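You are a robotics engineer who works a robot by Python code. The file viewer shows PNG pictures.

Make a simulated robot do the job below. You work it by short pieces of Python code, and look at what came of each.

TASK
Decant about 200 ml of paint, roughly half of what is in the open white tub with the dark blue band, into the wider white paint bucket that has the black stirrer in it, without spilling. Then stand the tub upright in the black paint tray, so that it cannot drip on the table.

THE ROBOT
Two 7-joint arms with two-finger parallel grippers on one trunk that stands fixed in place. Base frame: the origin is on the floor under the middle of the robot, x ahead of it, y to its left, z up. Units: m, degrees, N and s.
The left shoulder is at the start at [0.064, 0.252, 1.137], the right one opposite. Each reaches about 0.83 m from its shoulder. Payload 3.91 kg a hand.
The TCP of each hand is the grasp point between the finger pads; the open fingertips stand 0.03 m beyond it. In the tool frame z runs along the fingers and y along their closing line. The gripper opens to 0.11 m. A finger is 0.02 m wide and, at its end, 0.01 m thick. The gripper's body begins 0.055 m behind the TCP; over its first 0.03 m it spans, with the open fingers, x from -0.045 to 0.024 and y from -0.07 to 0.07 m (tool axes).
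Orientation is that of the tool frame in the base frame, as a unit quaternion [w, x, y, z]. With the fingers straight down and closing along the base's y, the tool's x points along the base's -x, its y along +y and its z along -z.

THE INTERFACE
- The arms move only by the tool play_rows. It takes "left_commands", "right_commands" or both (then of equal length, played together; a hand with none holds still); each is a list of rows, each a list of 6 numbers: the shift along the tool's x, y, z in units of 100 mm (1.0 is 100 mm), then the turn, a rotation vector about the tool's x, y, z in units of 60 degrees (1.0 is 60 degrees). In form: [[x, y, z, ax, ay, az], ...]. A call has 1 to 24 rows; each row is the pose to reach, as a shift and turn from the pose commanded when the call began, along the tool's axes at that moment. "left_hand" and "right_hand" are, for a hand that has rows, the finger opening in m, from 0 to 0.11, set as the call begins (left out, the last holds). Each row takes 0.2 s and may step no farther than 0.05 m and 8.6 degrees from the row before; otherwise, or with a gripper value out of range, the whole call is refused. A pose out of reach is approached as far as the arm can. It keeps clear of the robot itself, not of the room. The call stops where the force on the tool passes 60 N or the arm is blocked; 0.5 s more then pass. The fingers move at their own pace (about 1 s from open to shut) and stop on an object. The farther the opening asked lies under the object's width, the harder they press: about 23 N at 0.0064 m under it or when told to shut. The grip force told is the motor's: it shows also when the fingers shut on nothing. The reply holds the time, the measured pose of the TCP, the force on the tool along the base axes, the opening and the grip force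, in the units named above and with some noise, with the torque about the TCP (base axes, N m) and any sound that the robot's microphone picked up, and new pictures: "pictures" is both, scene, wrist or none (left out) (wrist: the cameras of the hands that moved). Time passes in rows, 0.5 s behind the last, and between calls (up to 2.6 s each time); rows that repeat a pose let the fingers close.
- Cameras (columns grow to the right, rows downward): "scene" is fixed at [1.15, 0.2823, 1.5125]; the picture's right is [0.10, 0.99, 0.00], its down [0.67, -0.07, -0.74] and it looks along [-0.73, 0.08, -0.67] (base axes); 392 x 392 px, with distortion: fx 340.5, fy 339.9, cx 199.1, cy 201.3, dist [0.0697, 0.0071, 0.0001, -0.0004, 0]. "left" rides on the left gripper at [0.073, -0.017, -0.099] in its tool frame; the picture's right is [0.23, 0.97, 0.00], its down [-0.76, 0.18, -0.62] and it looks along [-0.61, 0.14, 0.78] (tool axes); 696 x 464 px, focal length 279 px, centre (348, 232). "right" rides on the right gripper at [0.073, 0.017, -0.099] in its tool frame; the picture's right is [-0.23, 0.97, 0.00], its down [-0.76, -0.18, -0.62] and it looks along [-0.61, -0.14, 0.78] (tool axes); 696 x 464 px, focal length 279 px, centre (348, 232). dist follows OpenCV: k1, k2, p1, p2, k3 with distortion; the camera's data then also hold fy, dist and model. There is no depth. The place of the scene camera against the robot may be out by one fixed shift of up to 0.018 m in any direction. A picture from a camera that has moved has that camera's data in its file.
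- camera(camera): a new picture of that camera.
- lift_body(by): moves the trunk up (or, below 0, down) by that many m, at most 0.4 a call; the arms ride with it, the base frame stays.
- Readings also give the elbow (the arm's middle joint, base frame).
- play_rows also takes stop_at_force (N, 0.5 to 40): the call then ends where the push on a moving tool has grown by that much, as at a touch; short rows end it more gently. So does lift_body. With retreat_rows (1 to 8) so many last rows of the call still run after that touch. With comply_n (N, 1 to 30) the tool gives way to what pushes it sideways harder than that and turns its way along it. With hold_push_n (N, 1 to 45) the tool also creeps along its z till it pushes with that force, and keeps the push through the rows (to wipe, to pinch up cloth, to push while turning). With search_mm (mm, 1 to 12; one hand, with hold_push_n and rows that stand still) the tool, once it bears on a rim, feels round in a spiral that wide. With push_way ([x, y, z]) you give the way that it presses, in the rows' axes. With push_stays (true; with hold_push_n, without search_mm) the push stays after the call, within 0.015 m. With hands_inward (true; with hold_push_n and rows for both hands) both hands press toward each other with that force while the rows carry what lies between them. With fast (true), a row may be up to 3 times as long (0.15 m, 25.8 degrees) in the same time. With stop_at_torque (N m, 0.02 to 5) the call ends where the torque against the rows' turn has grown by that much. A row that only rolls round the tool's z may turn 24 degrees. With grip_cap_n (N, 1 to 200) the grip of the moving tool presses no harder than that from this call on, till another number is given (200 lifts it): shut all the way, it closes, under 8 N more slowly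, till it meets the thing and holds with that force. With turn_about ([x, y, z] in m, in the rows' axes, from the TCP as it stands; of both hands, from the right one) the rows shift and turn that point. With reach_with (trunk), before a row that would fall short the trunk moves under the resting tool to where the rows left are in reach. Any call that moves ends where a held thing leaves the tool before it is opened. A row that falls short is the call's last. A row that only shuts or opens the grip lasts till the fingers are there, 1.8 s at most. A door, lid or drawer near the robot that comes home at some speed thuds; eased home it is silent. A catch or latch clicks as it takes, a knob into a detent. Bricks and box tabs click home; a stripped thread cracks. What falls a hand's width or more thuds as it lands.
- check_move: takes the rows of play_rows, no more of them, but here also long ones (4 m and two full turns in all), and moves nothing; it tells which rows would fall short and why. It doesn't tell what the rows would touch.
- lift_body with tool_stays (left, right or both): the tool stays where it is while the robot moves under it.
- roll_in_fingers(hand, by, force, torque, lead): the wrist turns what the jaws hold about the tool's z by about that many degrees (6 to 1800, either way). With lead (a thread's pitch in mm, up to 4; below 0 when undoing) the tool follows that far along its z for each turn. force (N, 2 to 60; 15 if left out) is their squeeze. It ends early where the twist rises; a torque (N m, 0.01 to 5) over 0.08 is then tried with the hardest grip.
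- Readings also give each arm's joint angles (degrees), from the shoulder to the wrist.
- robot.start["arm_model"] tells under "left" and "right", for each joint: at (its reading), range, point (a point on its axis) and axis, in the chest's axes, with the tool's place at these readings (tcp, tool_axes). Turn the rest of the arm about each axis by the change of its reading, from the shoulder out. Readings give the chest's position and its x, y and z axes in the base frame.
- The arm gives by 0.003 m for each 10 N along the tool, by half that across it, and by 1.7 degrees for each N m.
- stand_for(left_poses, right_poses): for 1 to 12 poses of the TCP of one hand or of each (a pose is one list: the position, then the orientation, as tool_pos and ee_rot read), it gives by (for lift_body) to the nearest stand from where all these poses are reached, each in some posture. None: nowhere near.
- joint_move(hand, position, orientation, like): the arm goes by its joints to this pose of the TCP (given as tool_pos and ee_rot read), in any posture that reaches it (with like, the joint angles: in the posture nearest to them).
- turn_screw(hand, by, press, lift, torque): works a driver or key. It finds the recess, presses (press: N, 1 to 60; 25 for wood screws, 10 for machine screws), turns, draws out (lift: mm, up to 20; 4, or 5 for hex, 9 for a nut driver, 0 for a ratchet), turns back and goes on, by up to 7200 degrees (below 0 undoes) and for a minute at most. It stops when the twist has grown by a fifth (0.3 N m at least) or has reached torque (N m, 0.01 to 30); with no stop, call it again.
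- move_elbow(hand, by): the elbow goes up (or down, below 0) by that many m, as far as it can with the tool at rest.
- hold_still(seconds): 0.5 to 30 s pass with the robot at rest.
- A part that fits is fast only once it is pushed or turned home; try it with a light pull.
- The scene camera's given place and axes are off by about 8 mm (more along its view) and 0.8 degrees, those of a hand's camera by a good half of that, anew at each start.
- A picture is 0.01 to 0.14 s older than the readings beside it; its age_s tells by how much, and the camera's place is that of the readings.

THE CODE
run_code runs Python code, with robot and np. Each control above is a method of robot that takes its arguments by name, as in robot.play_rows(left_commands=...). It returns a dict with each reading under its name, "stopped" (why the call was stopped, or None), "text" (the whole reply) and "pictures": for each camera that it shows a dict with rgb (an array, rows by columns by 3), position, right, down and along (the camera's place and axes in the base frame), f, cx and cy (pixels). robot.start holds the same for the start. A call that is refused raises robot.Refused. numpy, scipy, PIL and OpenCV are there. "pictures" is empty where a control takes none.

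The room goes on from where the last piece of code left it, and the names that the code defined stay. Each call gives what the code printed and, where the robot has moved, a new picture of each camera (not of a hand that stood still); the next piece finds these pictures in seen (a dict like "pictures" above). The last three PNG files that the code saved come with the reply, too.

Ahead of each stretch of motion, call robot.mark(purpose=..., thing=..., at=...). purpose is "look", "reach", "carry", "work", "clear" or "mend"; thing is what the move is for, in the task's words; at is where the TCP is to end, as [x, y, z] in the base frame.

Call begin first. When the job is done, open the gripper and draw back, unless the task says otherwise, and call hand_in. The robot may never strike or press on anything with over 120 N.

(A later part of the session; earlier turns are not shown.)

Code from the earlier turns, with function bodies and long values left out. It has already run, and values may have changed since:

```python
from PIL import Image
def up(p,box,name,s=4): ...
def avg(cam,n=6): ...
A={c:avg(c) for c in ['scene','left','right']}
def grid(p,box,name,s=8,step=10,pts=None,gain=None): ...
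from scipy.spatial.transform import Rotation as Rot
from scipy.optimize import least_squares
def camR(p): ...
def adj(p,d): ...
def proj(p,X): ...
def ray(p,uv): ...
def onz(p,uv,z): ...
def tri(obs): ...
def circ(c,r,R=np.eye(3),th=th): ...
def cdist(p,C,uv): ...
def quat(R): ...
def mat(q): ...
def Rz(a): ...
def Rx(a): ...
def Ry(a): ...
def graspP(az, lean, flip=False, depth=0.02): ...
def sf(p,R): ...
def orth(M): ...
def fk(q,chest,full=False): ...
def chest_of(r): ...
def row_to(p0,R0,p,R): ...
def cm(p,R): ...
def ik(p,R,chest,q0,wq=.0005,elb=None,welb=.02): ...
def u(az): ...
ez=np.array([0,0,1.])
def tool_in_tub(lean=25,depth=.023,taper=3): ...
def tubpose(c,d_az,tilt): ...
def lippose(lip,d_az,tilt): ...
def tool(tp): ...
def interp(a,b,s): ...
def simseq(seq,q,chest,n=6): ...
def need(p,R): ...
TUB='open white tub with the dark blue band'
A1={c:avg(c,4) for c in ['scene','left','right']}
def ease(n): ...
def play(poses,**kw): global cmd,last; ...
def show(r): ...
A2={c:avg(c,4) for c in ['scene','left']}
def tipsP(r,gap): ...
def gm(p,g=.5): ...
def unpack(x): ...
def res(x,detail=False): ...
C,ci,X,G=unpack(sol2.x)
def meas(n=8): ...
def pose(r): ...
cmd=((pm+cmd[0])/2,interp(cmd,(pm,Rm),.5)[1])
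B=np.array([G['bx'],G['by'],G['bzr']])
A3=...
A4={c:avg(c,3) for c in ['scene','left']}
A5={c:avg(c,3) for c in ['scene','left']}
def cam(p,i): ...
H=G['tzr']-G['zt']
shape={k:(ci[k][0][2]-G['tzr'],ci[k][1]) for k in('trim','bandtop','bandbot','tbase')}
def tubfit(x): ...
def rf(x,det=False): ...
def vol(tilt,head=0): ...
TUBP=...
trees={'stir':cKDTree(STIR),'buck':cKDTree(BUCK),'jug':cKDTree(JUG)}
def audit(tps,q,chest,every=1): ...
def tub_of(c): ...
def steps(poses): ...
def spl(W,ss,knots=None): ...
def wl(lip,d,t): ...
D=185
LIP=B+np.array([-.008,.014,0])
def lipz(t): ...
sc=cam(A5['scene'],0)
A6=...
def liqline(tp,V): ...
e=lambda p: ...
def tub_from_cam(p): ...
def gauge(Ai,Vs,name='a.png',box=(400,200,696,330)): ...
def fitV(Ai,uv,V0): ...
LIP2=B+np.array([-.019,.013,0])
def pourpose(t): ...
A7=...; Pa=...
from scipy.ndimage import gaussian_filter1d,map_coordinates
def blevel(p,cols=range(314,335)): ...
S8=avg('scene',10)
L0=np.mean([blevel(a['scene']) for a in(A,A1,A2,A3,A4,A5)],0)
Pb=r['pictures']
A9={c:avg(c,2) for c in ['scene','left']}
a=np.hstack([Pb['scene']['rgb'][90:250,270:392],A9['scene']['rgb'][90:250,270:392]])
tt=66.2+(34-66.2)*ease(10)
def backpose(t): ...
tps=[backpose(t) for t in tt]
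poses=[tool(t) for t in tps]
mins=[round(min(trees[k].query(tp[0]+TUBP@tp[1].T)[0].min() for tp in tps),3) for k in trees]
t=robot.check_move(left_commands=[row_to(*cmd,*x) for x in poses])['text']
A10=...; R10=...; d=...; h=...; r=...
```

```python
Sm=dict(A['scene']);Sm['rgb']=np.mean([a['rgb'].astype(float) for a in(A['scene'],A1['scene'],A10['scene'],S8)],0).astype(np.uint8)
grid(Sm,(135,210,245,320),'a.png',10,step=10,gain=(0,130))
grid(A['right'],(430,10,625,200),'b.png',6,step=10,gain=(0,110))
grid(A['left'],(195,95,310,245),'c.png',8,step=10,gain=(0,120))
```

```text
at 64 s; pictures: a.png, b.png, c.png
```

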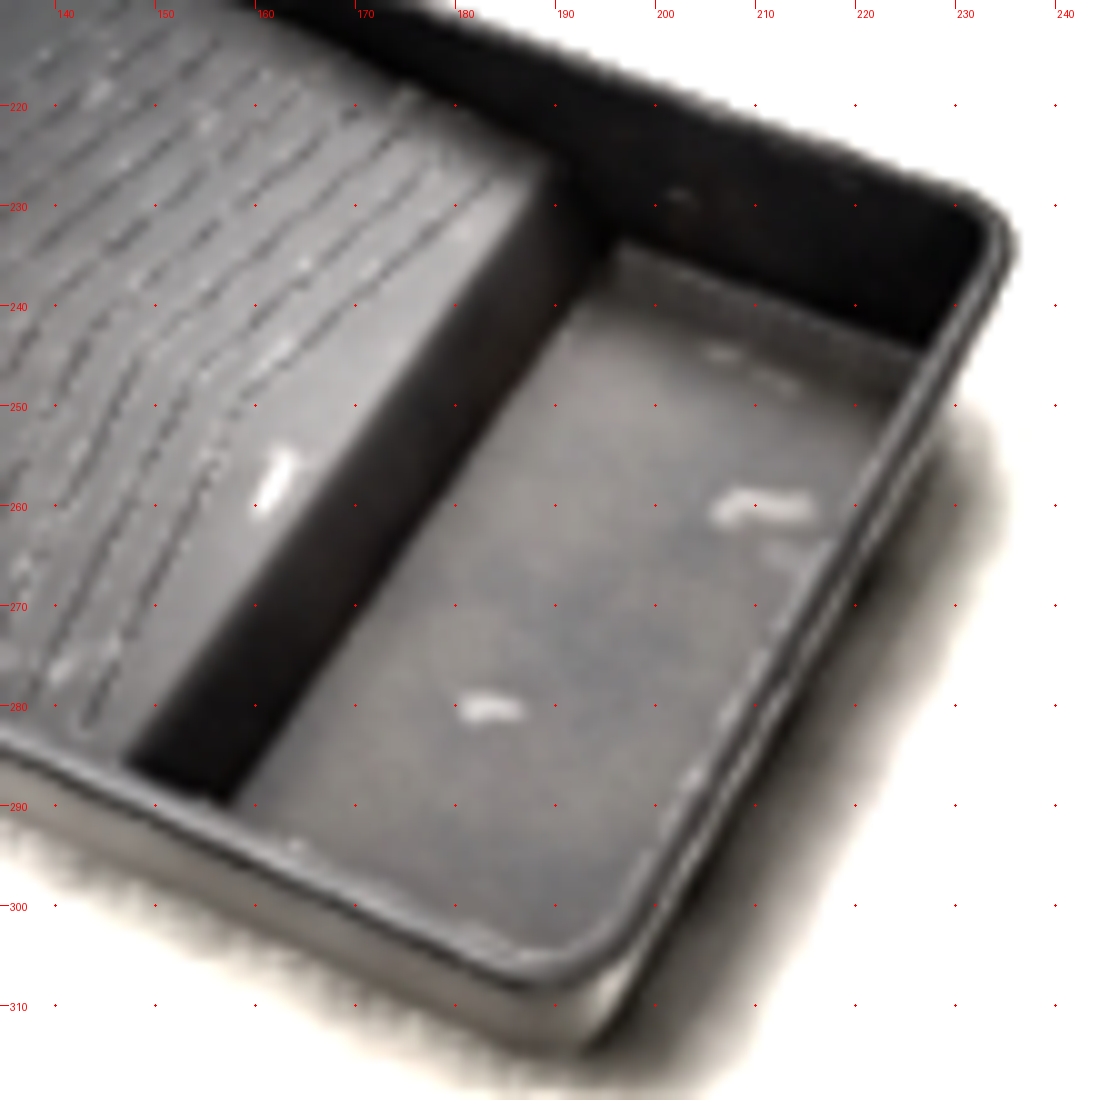

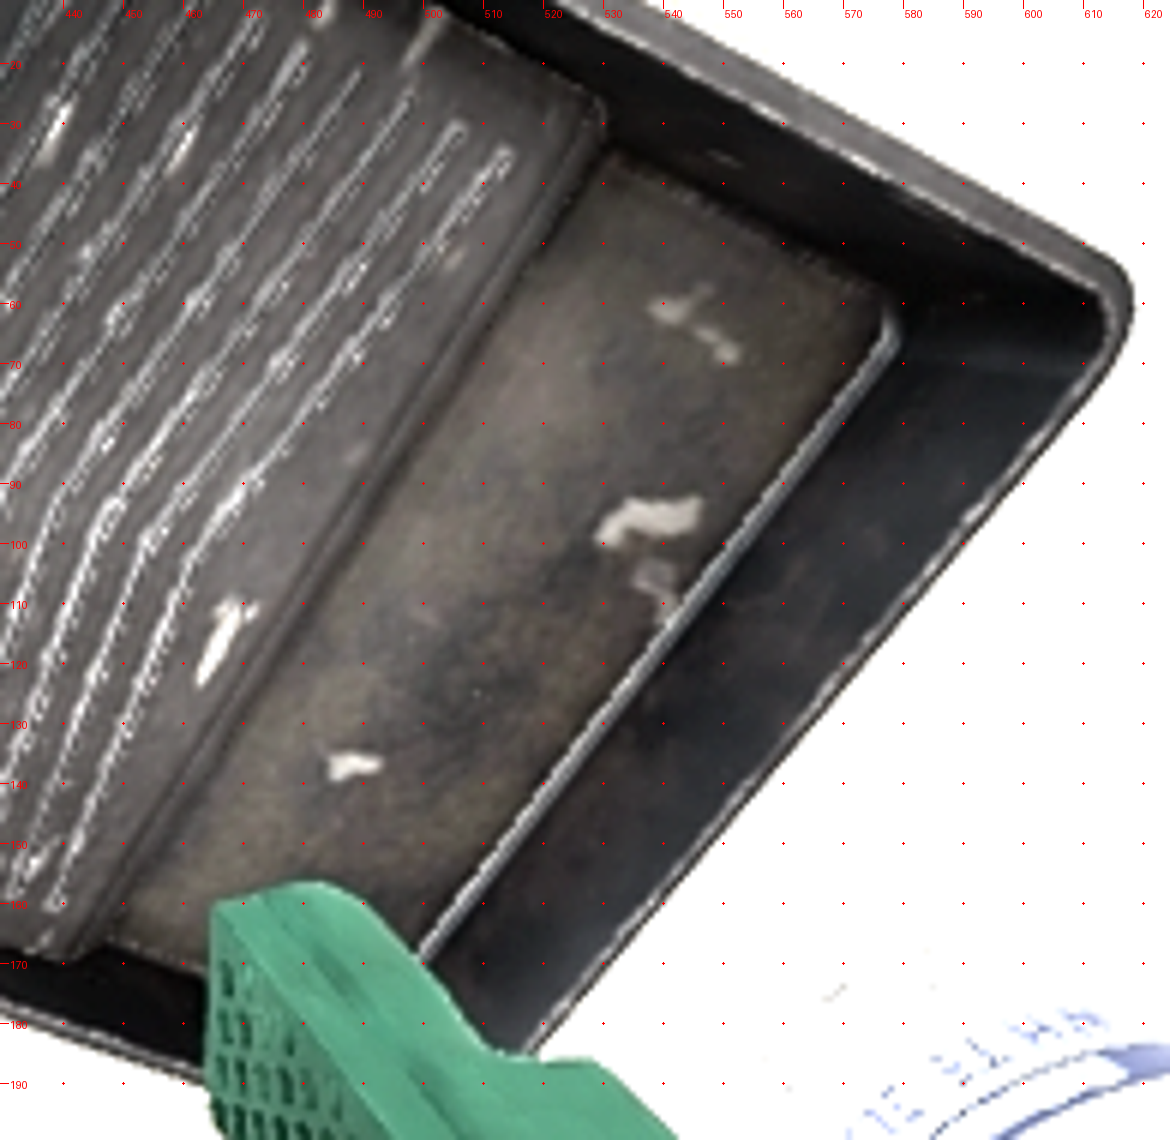

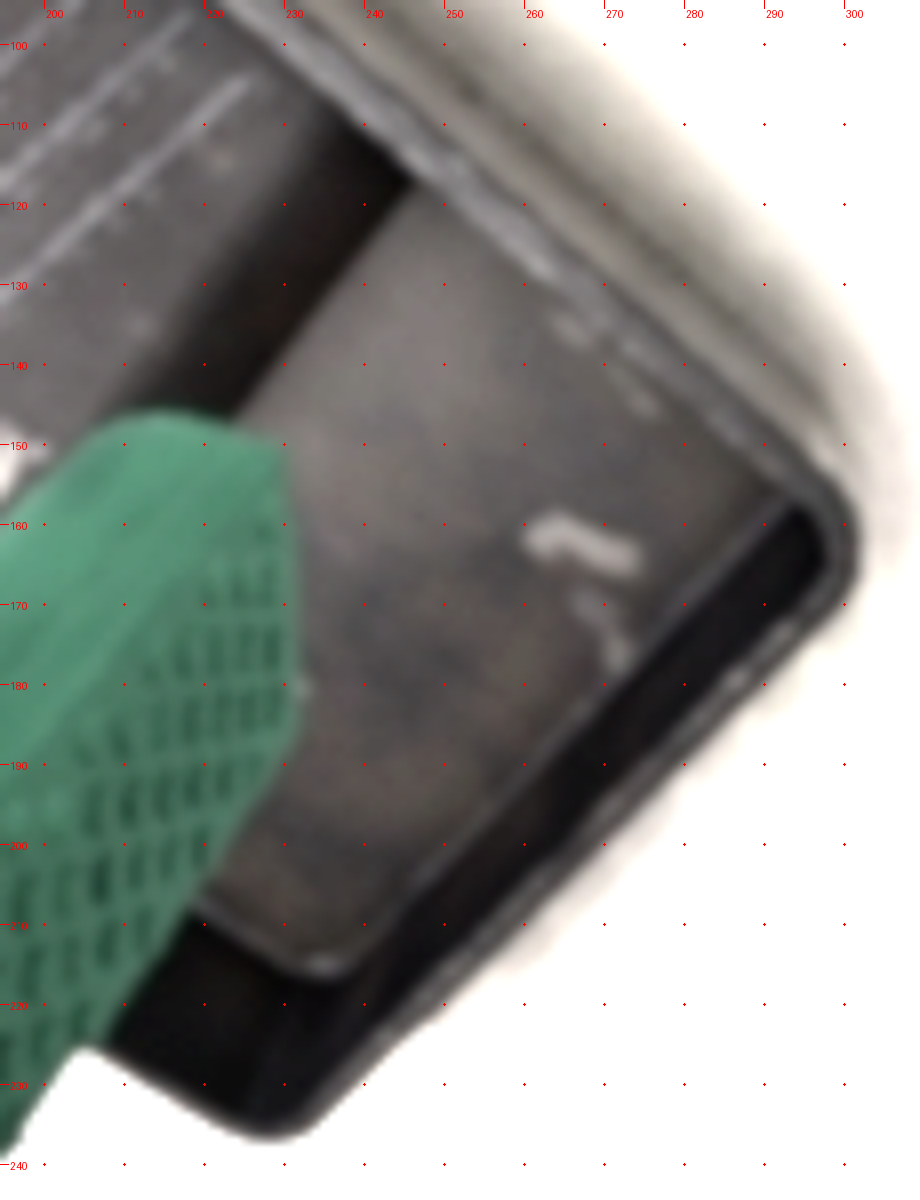

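```python
LN={'stepbot':dict(scene=[(195.5,234.5),(185,248.7),(175,263.5),(165,278.3),(158.5,288.7)],left=[(246,117.5),(235,132),(224.5,146)],right=[(529,36),(500,84),(470,131),(450,163)]),
'steptop':dict(scene=[(188,229.5),(175,246.5),(160,267),(148,284.5)],right1=[(653.5,32),(600,100),(560,149),(531,185)],left=[(233,112),(222,127),(211,142)]),
'outflat':dict(right=[(574,68),(550,99.5),(525,132),(500,165.5)],right1=[(694,112),(650,156.5),(610,196),(576,229)]),
'outfil':dict(right=[(579,68),(553,101),(527,135),(502,168)],right1=[(694,119),(650,164),(610,202),(580,231.5)],left=[(291,160),(270,182.5),(250,203.5)],left1=[(262,222),(240,244),(212,271)]),
'rimin':dict(scene=[(231,237),(220,257),(210,275),(199,295)],right=[(612,71),(590,96),(560,133),(530,170)],left=[(296,170),(270,195.5),(245,221)],left1=[(274,235),(250,256),(228,275)]),
'rimout':dict(scene=[(235.3,238),(222,262),(210,284)],right=[(614,73),(590,101),(560,137.5),(530,173.5)],left=[(299,172),(275,196),(250,221)],right1=[(694,198),(650,233),(613,264)],left1=[(279,237),(255,258),(232,278)])}
zf=.7448
def lres(x,det=False):
    a=x[0];n=u(a);t_=u(a-90);r=[]
    for i,(k,o) in enumerate(LN.items()):
        s,z=x[1+2*i:3+2*i];L=np.array([n*s+t_*w+ez*z for w in np.linspace(.1,.55,40)])
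        for v,uv in o.items():
            ee=cdist(C[v],L,uv);r+=list(ee)
            if det: print(k,v,ee.round(1))
    return np.r_[r,(x[2]-zf)/.001,(x[6]-zf)/.0005]
x0=np.array([58,.517,zf,.497,.775,.626,zf,.63,.747,.638,.803,.645,.8])
sl=least_squares(lres,x0,x_scale=[1]+[.01]*12);lres(sl.x,True)
print(sl.x[0]);
for i,k in enumerate(LN): print(k,sl.x[1+2*i:3+2*i].round(4))
nW=u(sl.x[0]);tW=u(sl.x[0]-90)
print('ends',onz(C['scene'],[(197,233.5),(225,244.5)],zf)@tW,onz(C['right'],[(533,35),(575,59),(448,166),(463,171)],zf)@tW,onz(C['left'],[(232,216),(220,209)],zf)@tW)
```

```text
stepbot scene [-0.4 -1.1 -1.  -0.9 -0.4]
stepbot left [-0.4 -0.4 -0.4]
stepbot right [0.7 1.5 0.9 0.8]
steptop scene [ 0.6 -0.1 -0.3  0.2]
steptop right1 [-0.6  0.5  0.1  0.1]
steptop left [ 0.1 -0.1 -0.3]
outflat right [-0.4 -0.7 -1.1 -0.9]
outflat right1 [0.2 0.9 0.8 0.3]
outfil right [ 0.2 -0.5 -0.6 -0.5]
outfil right1 [-0.7  0.9  0.1  0.3]
outfil left [0.1 0.2 0. ]
outfil left1 [-0.1  0.3  0.1]
rimin scene [-0.6 -0.2  0.1  0.4]
rimin right [ 0.4 -0.6 -0.   0.5]
rimin left [1.2 0.3 0.1]
rimin left1 [ 0.2 -0.4 -1.1]
rimout scene [-0.   0.1  0.4]
rimout right [0.5 0.  0.4 0.5]
rimout left [ 0.4  0.2 -0.1]
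rimout right1 [ 0.5 -0.5 -0.2]
rimout left1 [-0.2 -0.5 -0.8]
57.396756783473535
stepbot [0.5211 0.7463]
steptop [0.4999 0.7727]
outflat [0.6294 0.7449]
outfil [0.6331 0.7492]
rimin [0.6407 0.8089]
rimout [0.6497 0.8043]
ends [0.19784062 0.2003456 ] [0.20149489 0.20450428 0.44673163 0.44590292] [0.44956474 0.4518948 ]
at 64 s; pictures: none, as the robot has not moved
```

```python
DW=sl.x[0]
def basepose(s,t_,z,tilt,d=None):
    R=Rz(DW if d is None else d)@Ry(tilt); return nW*s+tW*t_+ez*z+R[:,2]*H,R
over=basepose(.571,.324,.822,2)
tcur=tub_of(cmd)
W=[[*tcur[0],D,34],wl(LIP+[.04,0,.132],170,27),[.595,.69,1.008,138,16],[.645,.55,.99,98,5],[.612,.385,.962,66,2],[*over[0],DW,2]]
tps=spl(W,ease(24));qn=np.array(R10['left_joint angles'])
q=audit(tps,qn,chest_of(R10),3)
poses=[tool(t) for t in tps];steps(poses)
t=robot.check_move(left_commands=[row_to(*cmd,*x) for x in poses])['text'];print(t)
mins=[min(trees[k].query(tp[0]+TUBP@tp[1].T)[0].min() for tp in tps) for k in trees];print(mins)
print([round((tp[0]+TUBP@tp[1].T)[:,2].min(),3) for tp in tps])
if 'short' not in t and min(mins)>.02:
    fin=tool(basepose(.572,.324,.749,3.5))[0]
    robot.mark(purpose='carry',thing=TUB,at=[float(v) for v in fin.round(3)])
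    r=play(poses);show(r);R11=r
    A11={c:avg(c,3) for c in ['scene','left','right']}
    tp,lc=tub_from_cam(A11['left'])
    def lines(p): return [((0,255,0),proj(p,np.array([nW*sl.x[1+2*i]+tW*w+ez*sl.x[2+2*i] for w in np.linspace(.2,.45,40)]))) for i in(0,1,3,4)]
    def tubpts(p,tp): return [((255,0,0),proj(p,circ(tp[0]+tp[1][:,2]*z,rr,tp[1])[::5])) for z,rr in shape.values()]
    grid(A11['left'],(200,0,696,330),'a.png',3,step=0,pts=lines(lc)+tubpts(lc,tp),gain=(0,230))
    grid(A11['scene'],(120,150,260,325),'b.png',7,step=0,pts=lines(sc)+tubpts(sc,tp))
    rc=cam(A11['right'],1);grid(A11['right'],(480,60,696,330),'c.png',4,step=0,pts=lines(rc)+tubpts(rc,tp))
```

```text
0 [0.507 0.746 1.04 ] tilt 32.8 [ 30. 118.  14.  62.  96. -71.  81.] e0.000 elb [0.16 0.54 1.09] reach 0.579 tub [np.float64(0.043), np.float64(0.035), np.float64(0.166)] hand 0.12 arm 0.27
3 [0.544 0.719 1.038] tilt 26.9 [ 18. 122.  21.  55. 105. -73.  66.] e0.000 elb [0.19 0.53 1.1 ] reach 0.596 tub [np.float64(0.029), np.float64(0.033), np.float64(0.203)] hand 0.12 arm 0.26
6 [0.609 0.68  1.017] tilt 20.4 [  1. 129.  31.  42. 117. -73.  44.] e0.000 elb [0.26 0.5  1.1 ] reach 0.619 tub [np.float64(0.031), np.float64(0.049), np.float64(0.266)] hand 0.11 arm 0.23
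9 [0.652 0.619 0.99 ] tilt 13.2 [ -7. 133.  37.  42. 121. -73.  25.] e0.000 elb [0.29 0.48 1.09] reach 0.620 tub [np.float64(0.049), np.float64(0.092), np.float64(0.333)] hand 0.10 arm 0.21
12 [0.658 0.513 0.972] tilt 5.9 [ -1. 132.  38.  64. 117. -70.  17.] e0.000 elb [0.27 0.49 1.1 ] reach 0.576 tub [np.float64(0.085), np.float64(0.145), np.float64(0.41)] hand 0.13 arm 0.22
15 [0.627 0.416 0.955] tilt 3.1 [  3. 128.  41.  84. 115. -67.  12.] e0.000 elb [0.25 0.5  1.1 ] reach 0.515 tub [np.float64(0.129), np.float64(0.195), np.float64(0.466)] hand 0.16 arm 0.25
18 [0.59  0.336 0.938] tilt 2.0 [  5. 127.  43.  99. 115. -64.  10.] e0.000 elb [0.24 0.51 1.11] reach 0.461 tub [np.float64(0.183), np.float64(0.245), np.float64(0.513)] hand 0.21 arm 0.27
21 [0.562 0.28  0.92 ] tilt 2.0 [  5. 128.  44. 108. 114. -60.  13.] e0.000 elb [0.24 0.5  1.11] reach 0.424 tub [np.float64(0.228), np.float64(0.284), np.float64(0.548)] hand 0.25 arm 0.29
23 [0.55  0.259 0.912] tilt 2.0 [  5. 129.  45. 112. 113. -58.  15.] e0.000 elb [0.25 0.5  1.11] reach 0.409 tub [np.float64(0.246), np.float64(0.299), np.float64(0.561)] hand 0.27 arm 0.29
max step 0.0372 9.1
every row is in reach
[np.float64(0.025599118502967394), np.float64(0.030316684457630312), np.float64(0.16617093335888664)]
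[np.float64(0.902), np.float64(0.903), np.float64(0.905), np.float64(0.906), np.float64(0.904), np.float64(0.9), np.float64(0.893), np.float64(0.886), np.float64(0.88), np.float64(0.877), np.float64(0.875), np.float64(0.874), np.float64(0.872), np.float64(0.869), np.float64(0.865), np.float64(0.861), np.float64(0.856), np.float64(0.851), np.float64(0.846), np.float64(0.84), np.float64(0.834), np.float64(0.828), np.float64(0.823), np.float64(0.82)]
Traceback (most recent call last):
  File "code37", line 17, in <module>
    r=play(poses);show(r);R11=r
  File "code15", line 8, in play
    last=robot.play_rows(left_commands=rows,**kw)
Refused: row 11 steps farther than a row can; nothing moved
at 64 s; pictures: scene
```

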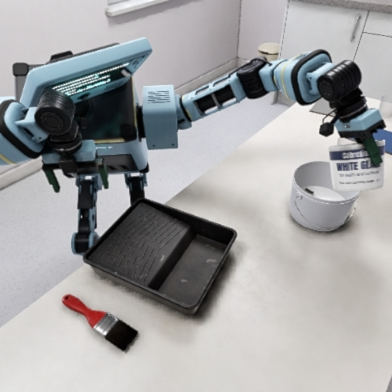

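```python
def trap(n,a=3,b=4):
    v=np.minimum(1,np.minimum((np.arange(n)+1)/(a+1),(n-np.arange(n))/(b+1)));return np.cumsum(v)/v.sum()
W=[[*tcur[0],D,34],wl(LIP+[.042,.006,.132],170,27),[.6,.698,1.008,138,17],[.648,.55,.99,100,5],[.612,.385,.962,68,2],[*over[0],DW,2]]
tps=spl(W,trap(24))
poses=[tool(t) for t in tps];steps(poses)
t=robot.check_move(left_commands=[row_to(*cmd,*x) for x in poses])['text'];print(t)
mins=[min(trees[k].query(tp[0]+TUBP@tp[1].T)[0].min() for tp in tps) for k in trees];print(mins)
if 'short' not in t and min(mins)>.025:
    fin=tool(basepose(.572,.324,.749,3.5))[0]
    robot.mark(purpose='carry',thing=TUB,at=[float(v) for v in fin.round(3)])
    r=play(poses);show(r);R11=r
    A11={c:avg(c,3) for c in ['scene','left','right']}
    tp,lc=tub_from_cam(A11['left'])
    def lines(p): return [((0,255,0),proj(p,np.array([nW*sl.x[1+2*i]+tW*w+ez*sl.x[2+2*i] for w in np.linspace(.2,.45,40)]))) for i in(0,1,3,4)]
    def tubpts(p,tp): return [((255,0,0),proj(p,circ(tp[0]+tp[1][:,2]*z,rr,tp[1])[::5])) for z,rr in shape.values()]
    grid(A11['left'],(200,0,696,330),'a.png',3,step=0,pts=lines(lc)+tubpts(lc,tp),gain=(0,230))
    grid(A11['scene'],(120,150,260,325),'b.png',7,step=0,pts=lines(sc)+tubpts(sc,tp))
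    rc=cam(A11['right'],1);grid(A11['right'],(480,60,696,330),'c.png',4,step=0,pts=lines(rc)+tubpts(rc,tp))
```

```text
max step 0.0332 7.8
every row is in reach
[np.float64(0.033910633382156455), np.float64(0.03094060074031954), np.float64(0.1644254356007309)]
t: 69.0 | left_tool_pos: [0.5484, 0.2595, 0.9103] | left_ee_rot: [0.209, 0.278, 0.936, -0.054] | left_contact_force: [0.4, -0.1, -4.1] | left_torque: [-0.17, 0.14, 0.02] | left_finger_gap: 0.0073 | left_gripper_force: 23.4 | left_joint angles: [4.6, 128.6, 44.6, 112.0, 113.2, -57.5, 14.3] | left_elbow: [0.2476, 0.5013, 1.1119] | left joints allow a turn about the tool's z of: [190.0, -170.0] | trunk travel left (down, up): [-0.2, 0.314] | chest position: [0.0853, -0.0002, 0.9527]
at 70 s; pictures: scene, left, a.png, b.png, c.png
```

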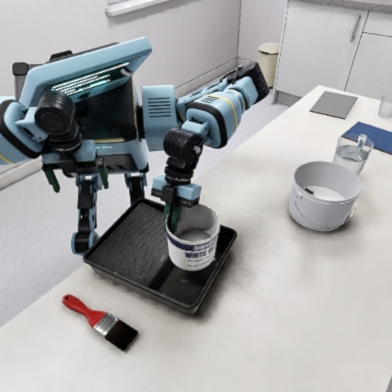

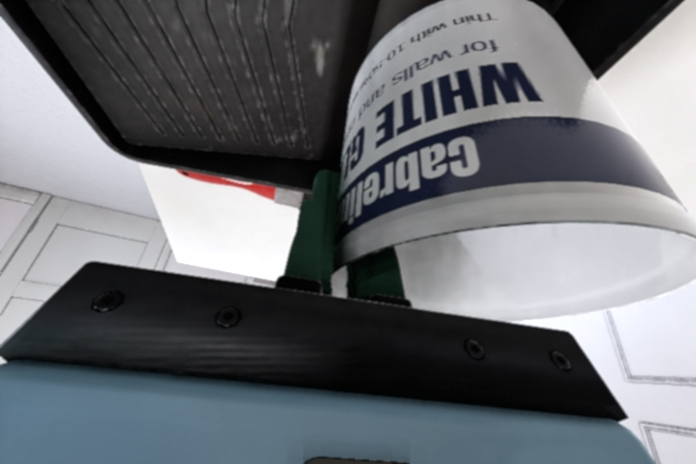

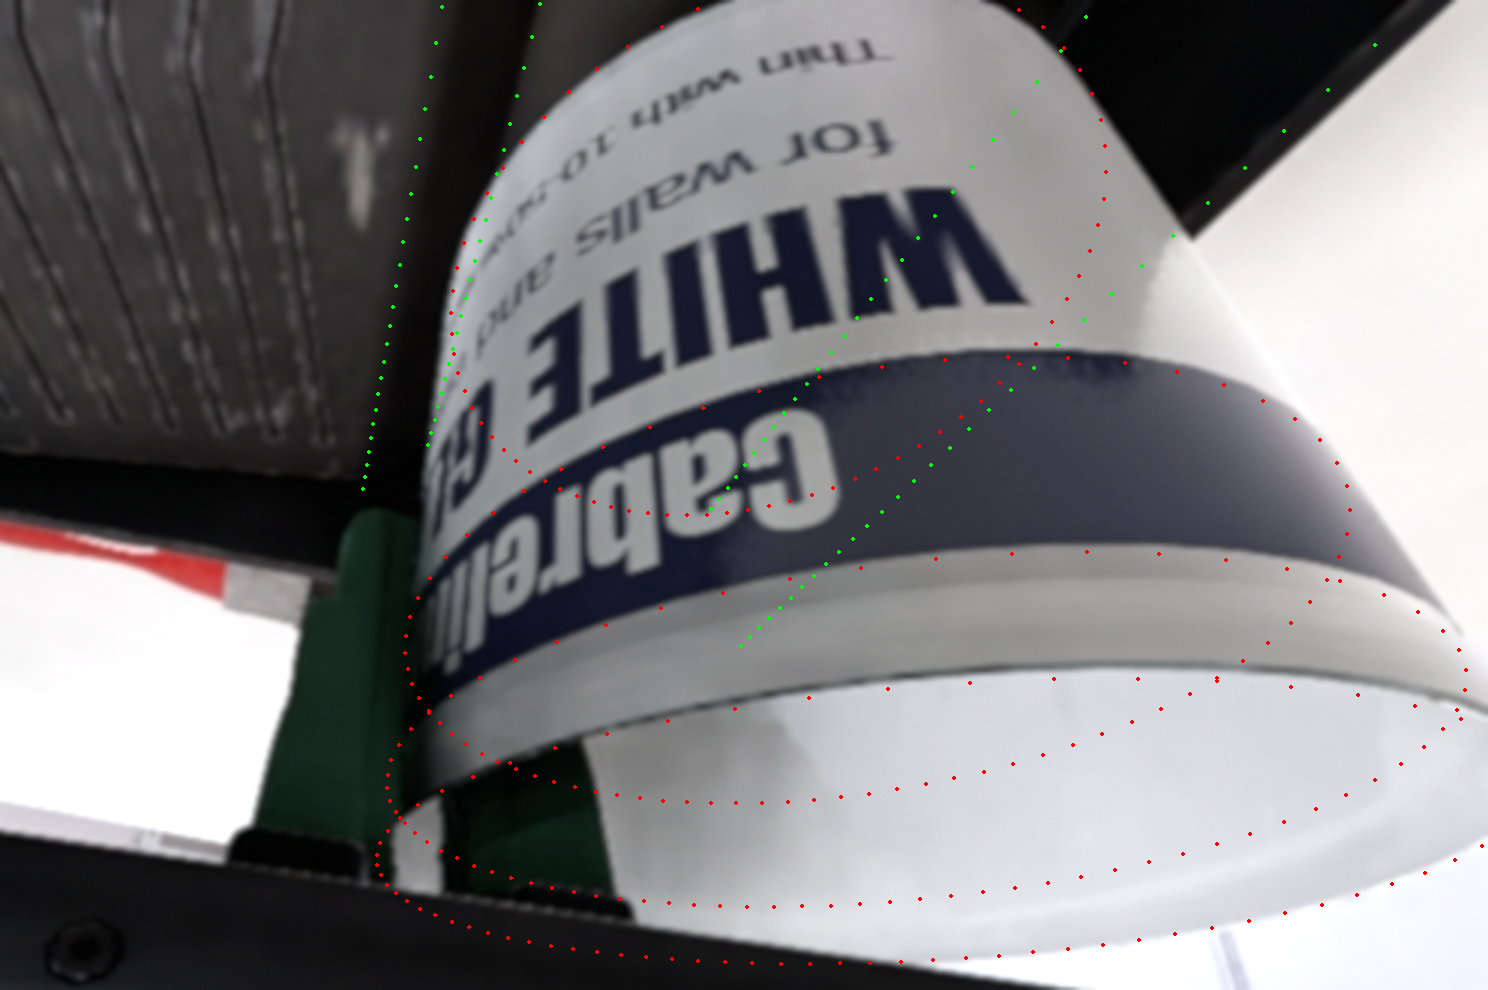

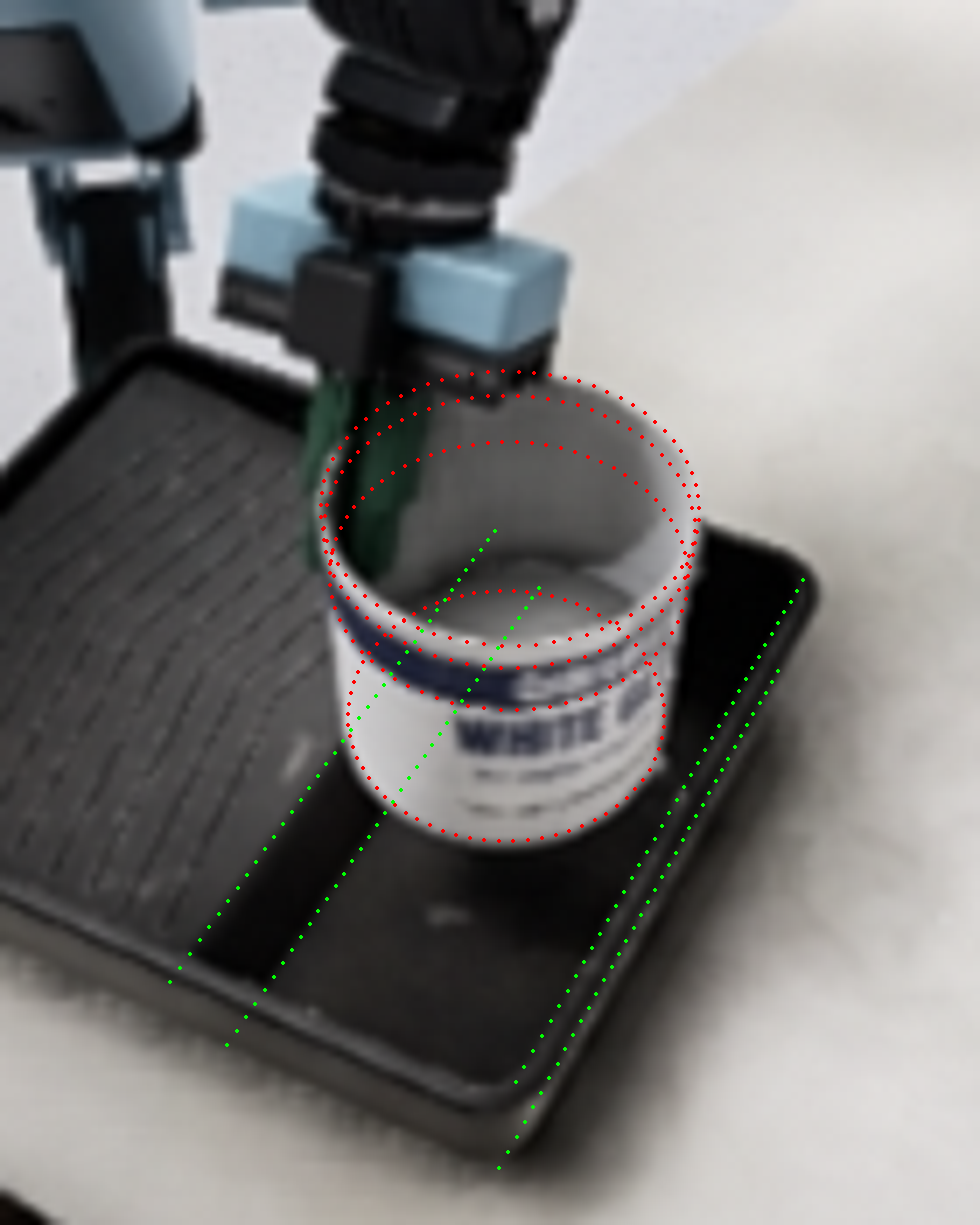

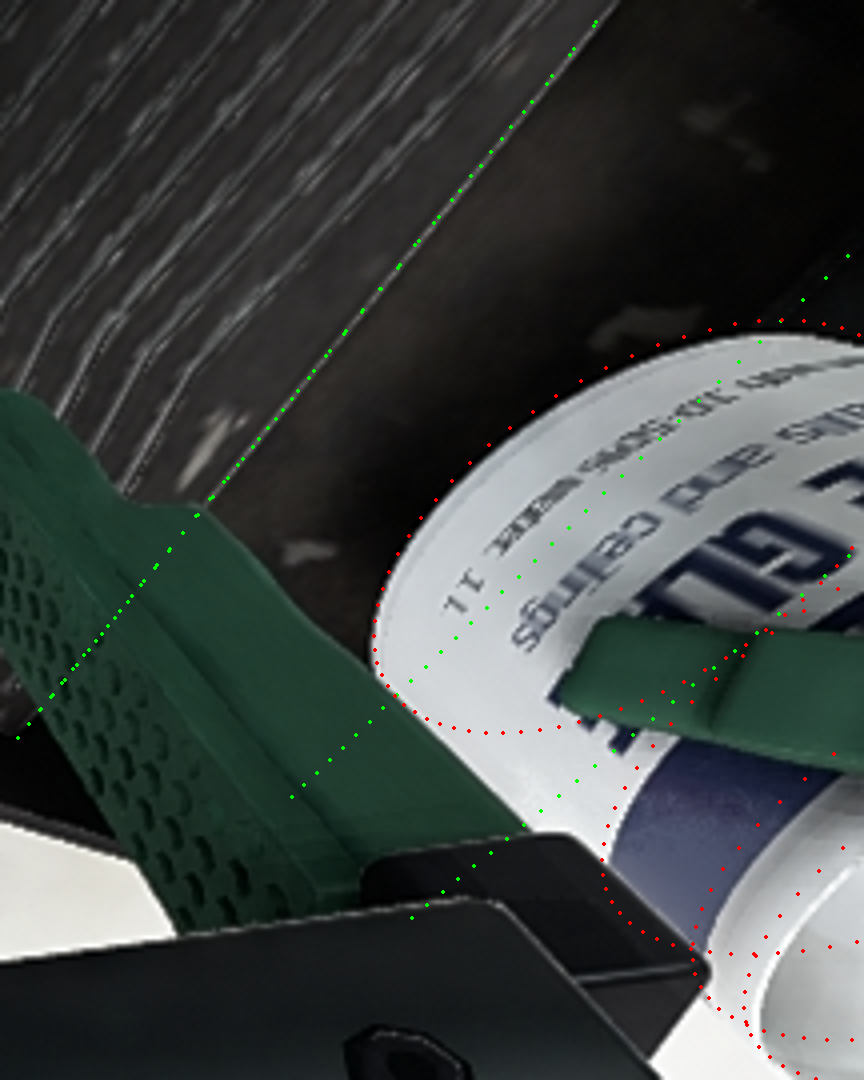

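```python
def edges(p,tp,key,sign,w=6,thr=25,amask=None):
    z,rr=shape[key];c=tp[0]+tp[1][:,2]*z;P=circ(c,rr,tp[1])[:-1:4];nrm=(P-c)/rr
    view=p['position']-P;view/=np.linalg.norm(view,axis=1)[:,None]
    vis=(nrm*view).sum(1)>.15
    g=p['rgb'].astype(float)[...,0];out=[]
    for Pi in P[vis]:
        a,b,c2=proj(p,np.array([Pi,Pi+tp[1][:,2]*.002,Pi+np.cross(tp[1][:,2],(Pi-c)/rr)*.002]))
        tn=c2-a;n=np.array([tn[1],-tn[0]]);n/=np.linalg.norm(n);n*=np.sign(n@(b-a))
        if not(w+1<a[0]<g.shape[1]-w-1 and w+1<a[1]<g.shape[0]-w-1): continue
        s=np.arange(-w,w,.1);pr=map_coordinates(g,[a[1]+n[1]*s,a[0]+n[0]*s],order=1)
        d=gaussian_filter1d(pr,7,order=1)*10*sign;i=d.argmax()
        if d[i]>thr*.5 and 8<i<len(s)-8: out.append(a+n*s[i])
    return np.array(out)
def refit(Ai,tp0,use=('left','right','scene')):
    Cs={v:cam(Ai[v],i) for v,i in(('left',2),('right',1),('scene',0)) if v in use};tp=tp0
    for it in range(2):
        obs=[(k,v,edges(Cs[v],tp,k,sg,w={'left':7,'right':5,'scene':2.5}[v])) for k,sg in(('bandtop',1),('bandbot',-1),('tbase',1)) for v in Cs]
        obs=[o for o in obs if len(o[2])>2]
        def mk(x): return tp[0]+x[:3],tp[1]@Rot.from_rotvec([x[3],x[4],0]).as_matrix()
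        def f(x):
            c,R=mk(x);return np.concatenate([cdist(Cs[v],circ(c+R[:,2]*shape[k][0],shape[k][1],R),uv) for k,v,uv in obs])
        s=least_squares(f,np.zeros(5),x_scale=.01,loss='soft_l1');tp2=mk(s.x);ff=s.fun;tp=tp2
    i=0
    for k,v,uv in obs: print(' ',k,v,len(uv),np.median(ff[i:i+len(uv)]).round(2),end=';');i+=len(uv)
    b=tp[0]-tp[1][:,2]*H
    print('\nbase s,t,z',(b@nW).round(4),(b@tW).round(4),b[2].round(4),'tilt n,t',np.degrees(tp[1][:,2]@nW).round(2),np.degrees(tp[1][:,2]@tW).round(2))
    return tp
tp0,lc=tub_from_cam(A11['left'])
tpL=refit(A11,tp0,('left',));tpS=refit(A11,tp0,('right','scene'));tpA=refit(A11,tp0)
g=gm(A11['left'],.45)
grid(g,(300,0,696,130),'a.png',4,step=10,pts=lines(lc))
```

```text
bandtop left 22 0.04;  bandbot left 24 -0.05;  tbase left 11 -0.0;
base s,t,z 0.5695 0.321 0.8195 tilt n,t 2.29 -0.87
  bandtop right 15 0.34;  bandtop scene 35 -0.14;  bandbot right 10 -0.17;  bandbot scene 30 -0.01;  tbase right 35 -0.04;  tbase scene 35 -0.23;
base s,t,z 0.5698 0.3236 0.8204 tilt n,t 2.75 -1.17
  bandtop left 22 0.38;  bandtop right 15 0.86;  bandtop scene 35 -0.69;  bandbot left 24 -0.53;  bandbot right 13 0.69;  bandbot scene 31 -0.57;  tbase left 12 -0.52;  tbase right 35 1.25;  tbase scene 35 -0.61;
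base s,t,z 0.5691 0.3221 0.8198 tilt n,t 2.56 -1.43
at 70 s; pictures: a.png
```

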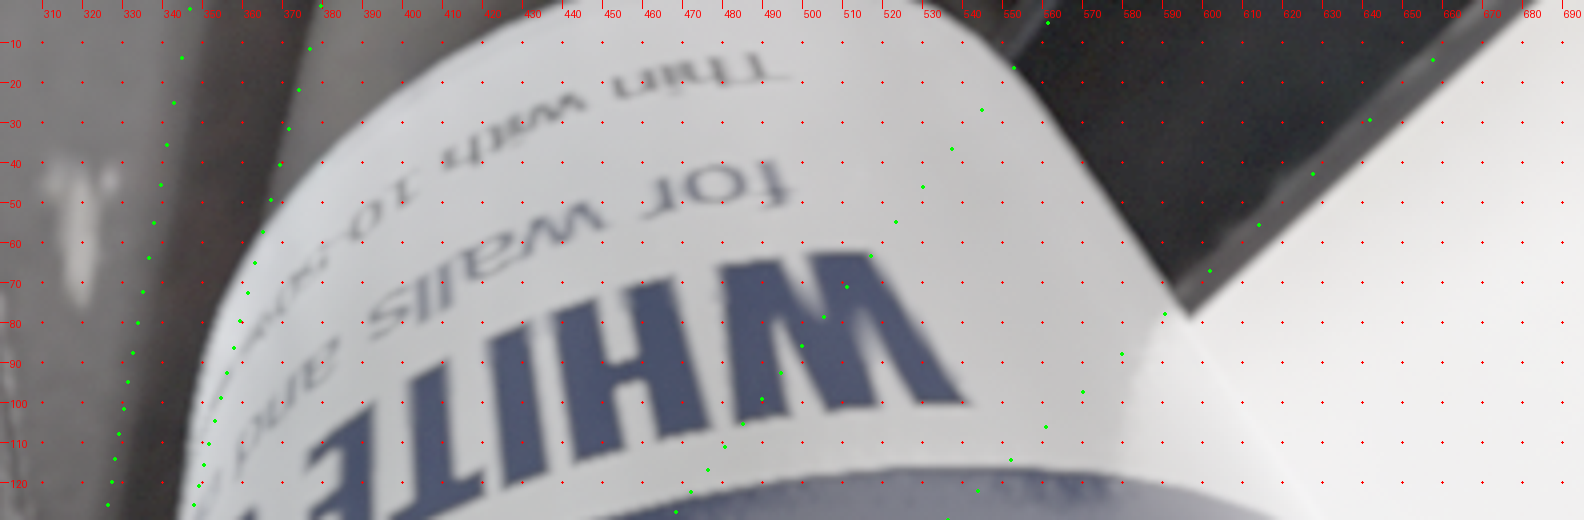

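```python
axis_now=np.array([0,0,1.])+nW*np.radians(2.5)+tW*np.radians(-1.1);axis_now/=np.linalg.norm(axis_now)
base_now=nW*.5695+tW*.322+ez*.8198
axis_to=ez+nW*np.radians(3.8);axis_to/=np.linalg.norm(axis_to)
rv=np.cross(axis_now,axis_to);c0=cmd
def placepose(z,s):
    dR=Rot.from_rotvec(rv*s).as_matrix();b=nW*(.5695+(.5726-.5695)*s)+tW*(.322+.001*s)+ez*z
    return b+dR@(c0[0]-base_now),dR@c0[1]
zs=np.r_[np.linspace(.8198,.7585,13)[1:],np.linspace(.7585,.7445,13)[1:]]
poses=[placepose(z,min(1,(.8198-z)/.055)) for z in zs];steps(poses)
robot.mark(purpose='carry',thing=TUB,at=[float(v) for v in placepose(.749,1)[0].round(3)])
r=play(poses,stop_at_force=2.5);show(r)
h=robot.hold_still(seconds=1.5);show(h);R12=h
A12={c:avg(c,3) for c in ['scene','left','right']}
tpL0=tpL
def follow(tp,pa,pb):
    a=cam(pa,2);b=cam(pb,2);M=camR(b).T@camR(a);return b['position']+M@(tp[0]-a['position']),M@tp[1]
tp=follow(tpL,A11['left'],A12['left']);tpL2=refit(A12,tp,('left',));tpS2=refit(A12,tp,('right','scene'))
lc=cam(A12['left'],2)
grid(gm(A12['left'],.5),(250,0,696,250),'a.png',3,step=0,pts=lines(lc))
grid(gm(A12['scene'],.6),(130,190,250,325),'b.png',8,step=0)
grid(gm(A12['right'],.6),(480,60,696,300),'c.png',4,step=0)
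```

```text
max step 0.0051 0.2
STOPPED stopped in row 24 (left hand): the force on the tool changed by as much as was asked; the commanded pose now lies on the row's line, as far along as the tool got
t: 75.0 | left_tool_pos: [0.555, 0.2626, 0.8403] | left_ee_rot: [0.199, 0.276, 0.938, -0.061] | left_contact_force: [-1.3, -0.2, -1.7] | left_torque: [0.0, 0.04, 0.04] | left_finger_gap: 0.0073 | left_gripper_force: 22.8 | left_joint angles: [-2.0, 128.5, 40.5, 114.1, 106.8, -49.5, 16.6] | left_elbow: [0.2632, 0.4994, 1.0954] | left joints allow a turn about the tool's z of: [190.0, -170.0] | trunk travel left (down, up): [-0.2, 0.314] | chest position: [0.0852, -0.0003, 0.9528] | stopped in row 24 (left hand): the force on the tool changed by as much as was asked; the commanded pose now lies on the row's line, as far along as the tool got
t: 76.5 | left_tool_pos: [0.555, 0.2626, 0.8404] | left_ee_rot: [0.199, 0.276, 0.938, -0.061] | left_contact_force: [-0.7, 0.5, -2.4] | left_mean force: [-0.16, 0.34, -1.83] | left_torque: [0.0, 0.03, 0.03] | left_finger_gap: 0.0073 | left_gripper_force: 23.0 | left_joint angles: [-2.0, 128.5, 40.5, 114.1, 106.8, -49.5, 16.6] | left_elbow: [0.2632, 0.4994, 1.0954] | trunk travel left (down, up): [-0.2, 0.314] | chest position: [0.0852, -0.0002, 0.9528]
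  bandtop left 22 0.01;  bandbot left 24 -0.02;
base s,t,z 0.5753 0.3225 0.7489 tilt n,t 3.42 0.26
  bandtop right 18 0.09;  bandtop scene 35 -0.12;  bandbot right 22 -0.04;  bandbot scene 21 -0.0;  tbase right 27 0.15;  tbase scene 12 -0.02;
base s,t,z 0.5729 0.3245 0.749 tilt n,t 3.8 -0.13
at 77 s; pictures: scene, left, a.png, b.png, c.png
```

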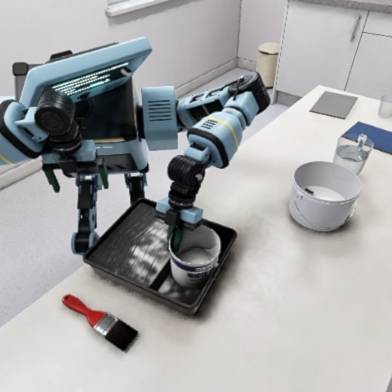

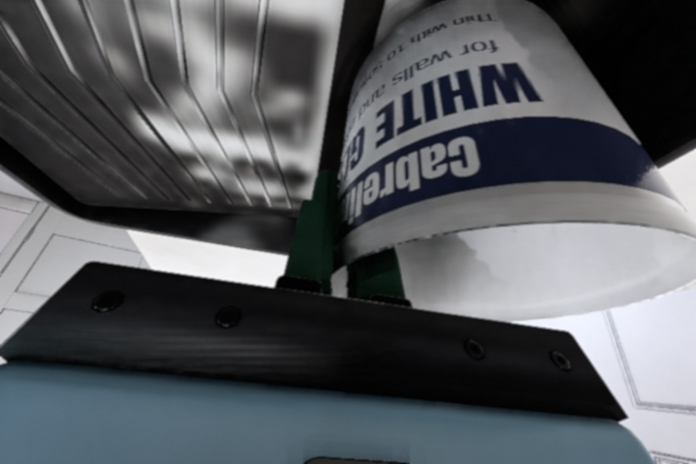

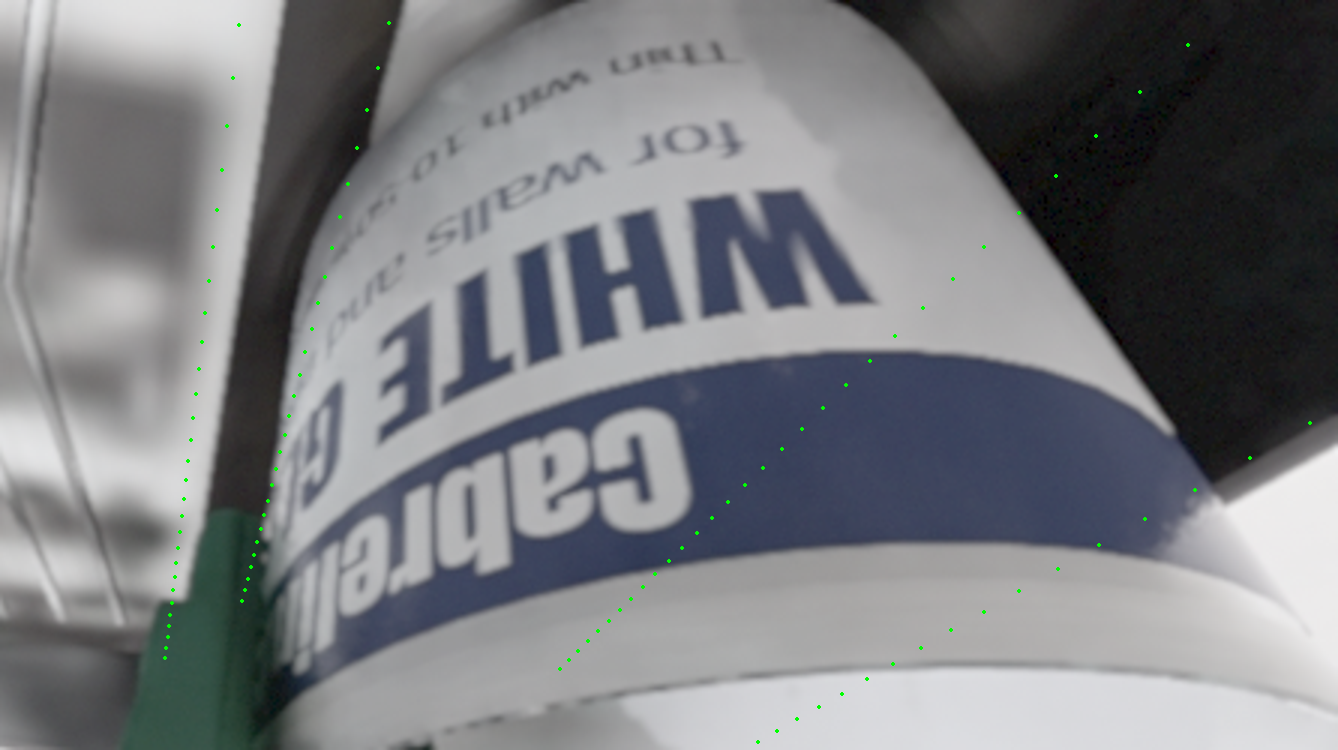

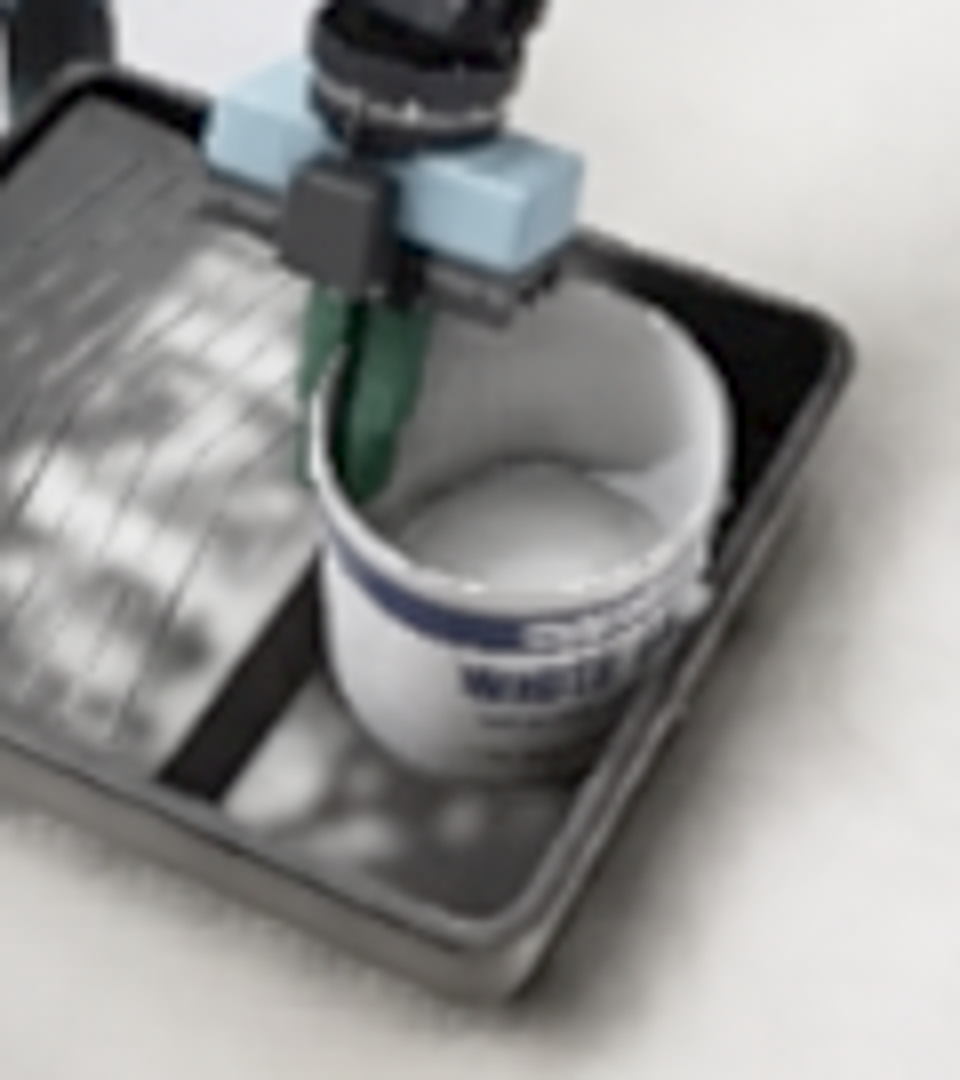

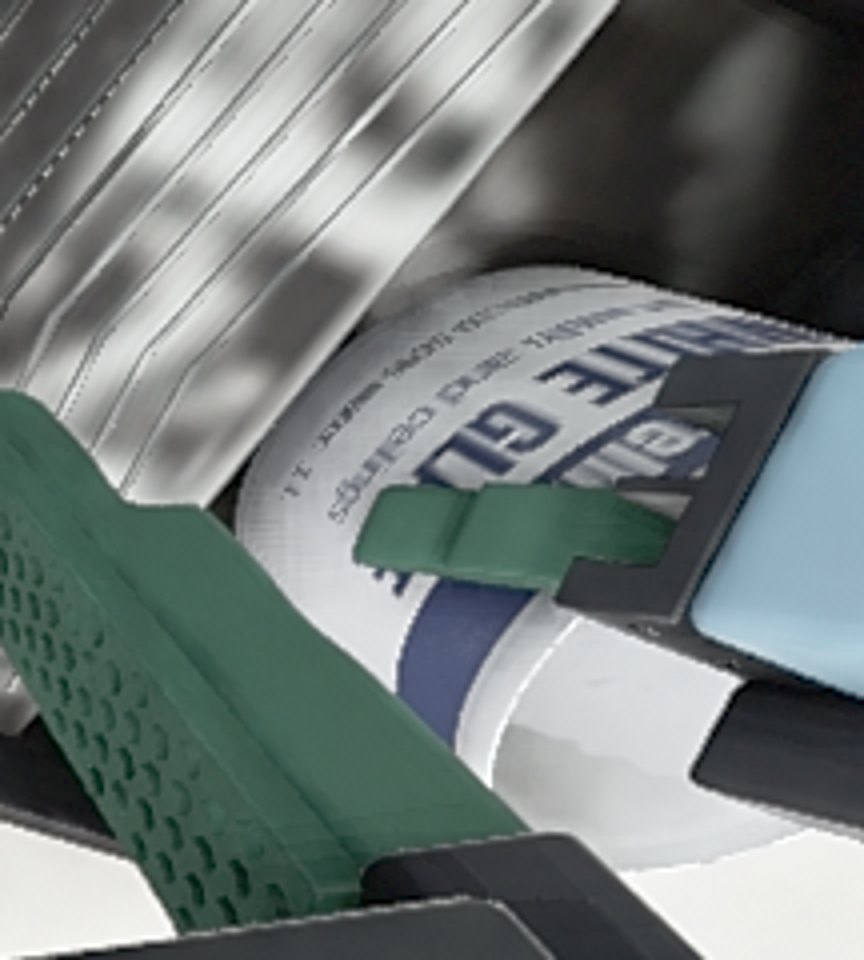

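```python
E=nW*.633+tW*.3235+ez*.7455;c0=cmd
ax_=np.cross(nW,ez)
poses=[]
for a in np.linspace(0,3.6,11)[1:]:
    dR=Rot.from_rotvec(ax_*np.radians(a)).as_matrix();poses.append((E+dR@(c0[0]-E),dR@c0[1]))
print((poses[-1][0]-c0[0])@nW,(poses[-1][0]-c0[0])[2])
robot.mark(purpose='carry',thing=TUB,at=[float(v) for v in poses[3][0].round(3)])
r=play(poses,stop_at_force=2.0);show(r)
h=robot.hold_still(seconds=1);show(h);R13=h
A13={c:avg(c,3) for c in ['scene','left','right']}
tp=follow(tpL2,A12['left'],A13['left']);tpL3=refit(A13,tp,('left',));tpS3=refit(A13,tp,('right','scene'))
grid(gm(A13['scene'],.6),(130,190,250,325),'b.png',8,step=0)
d=A13['scene']['rgb'].astype(float)-A5['scene']['rgb'];d-=np.median(d)
up(np.clip(128+d*5,0,255).astype(np.uint8),(0,0,392,392),'a.png',3)
```

```text
-0.005730082984975736 -0.007265802960131684
STOPPED stopped in row 3 (left hand): the force on the tool changed by as much as was asked; the commanded pose now lies on the row's line, as far along as the tool got
t: 77.7 | left_tool_pos: [0.5536, 0.2627, 0.8395] | left_ee_rot: [0.199, 0.279, 0.938, -0.055] | left_contact_force: [0.7, 1.0, -1.9] | left_torque: [-0.02, 0.01, -0.02] | left_finger_gap: 0.0073 | left_gripper_force: 22.6 | left_joint angles: [-1.8, 128.9, 40.3, 114.5, 106.1, -49.4, 17.4] | left_elbow: [0.2622, 0.4992, 1.0944] | left joints allow a turn about the tool's z of: [190.0, -170.0] | trunk travel left (down, up): [-0.2, 0.314] | chest position: [0.0852, -0.0002, 0.9528] | stopped in row 3 (left hand): the force on the tool changed by as much as was asked; the commanded pose now lies on the row's line, as far along as the tool got
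t: 78.8 | left_tool_pos: [0.5536, 0.2628, 0.8396] | left_ee_rot: [0.199, 0.279, 0.938, -0.055] | left_contact_force: [-1.3, 0.0, -2.6] | left_mean force: [-0.11, 0.05, -2.46] | left_torque: [-0.09, 0.05, 0.01] | left_finger_gap: 0.0073 | left_gripper_force: 23.1 | left_joint angles: [-1.8, 128.9, 40.3, 114.5, 106.2, -49.4, 17.3] | left_elbow: [0.2622, 0.4992, 1.0944] | trunk travel left (down, up): [-0.2, 0.314] | chest position: [0.0852, -0.0002, 0.9528]
  bandtop left 22 0.0;  bandbot left 24 -0.01;
base s,t,z 0.5728 0.322 0.7471 tilt n,t 3.11 0.38
  bandtop right 18 0.01;  bandtop scene 35 -0.13;  bandbot right 22 0.25;  bandbot scene 21 -0.12;  tbase right 27 0.53;  tbase scene 12 -0.12;
base s,t,z 0.5713 0.3232 0.7481 tilt n,t 3.96 0.04
at 79 s; pictures: scene, b.png, a.png
```

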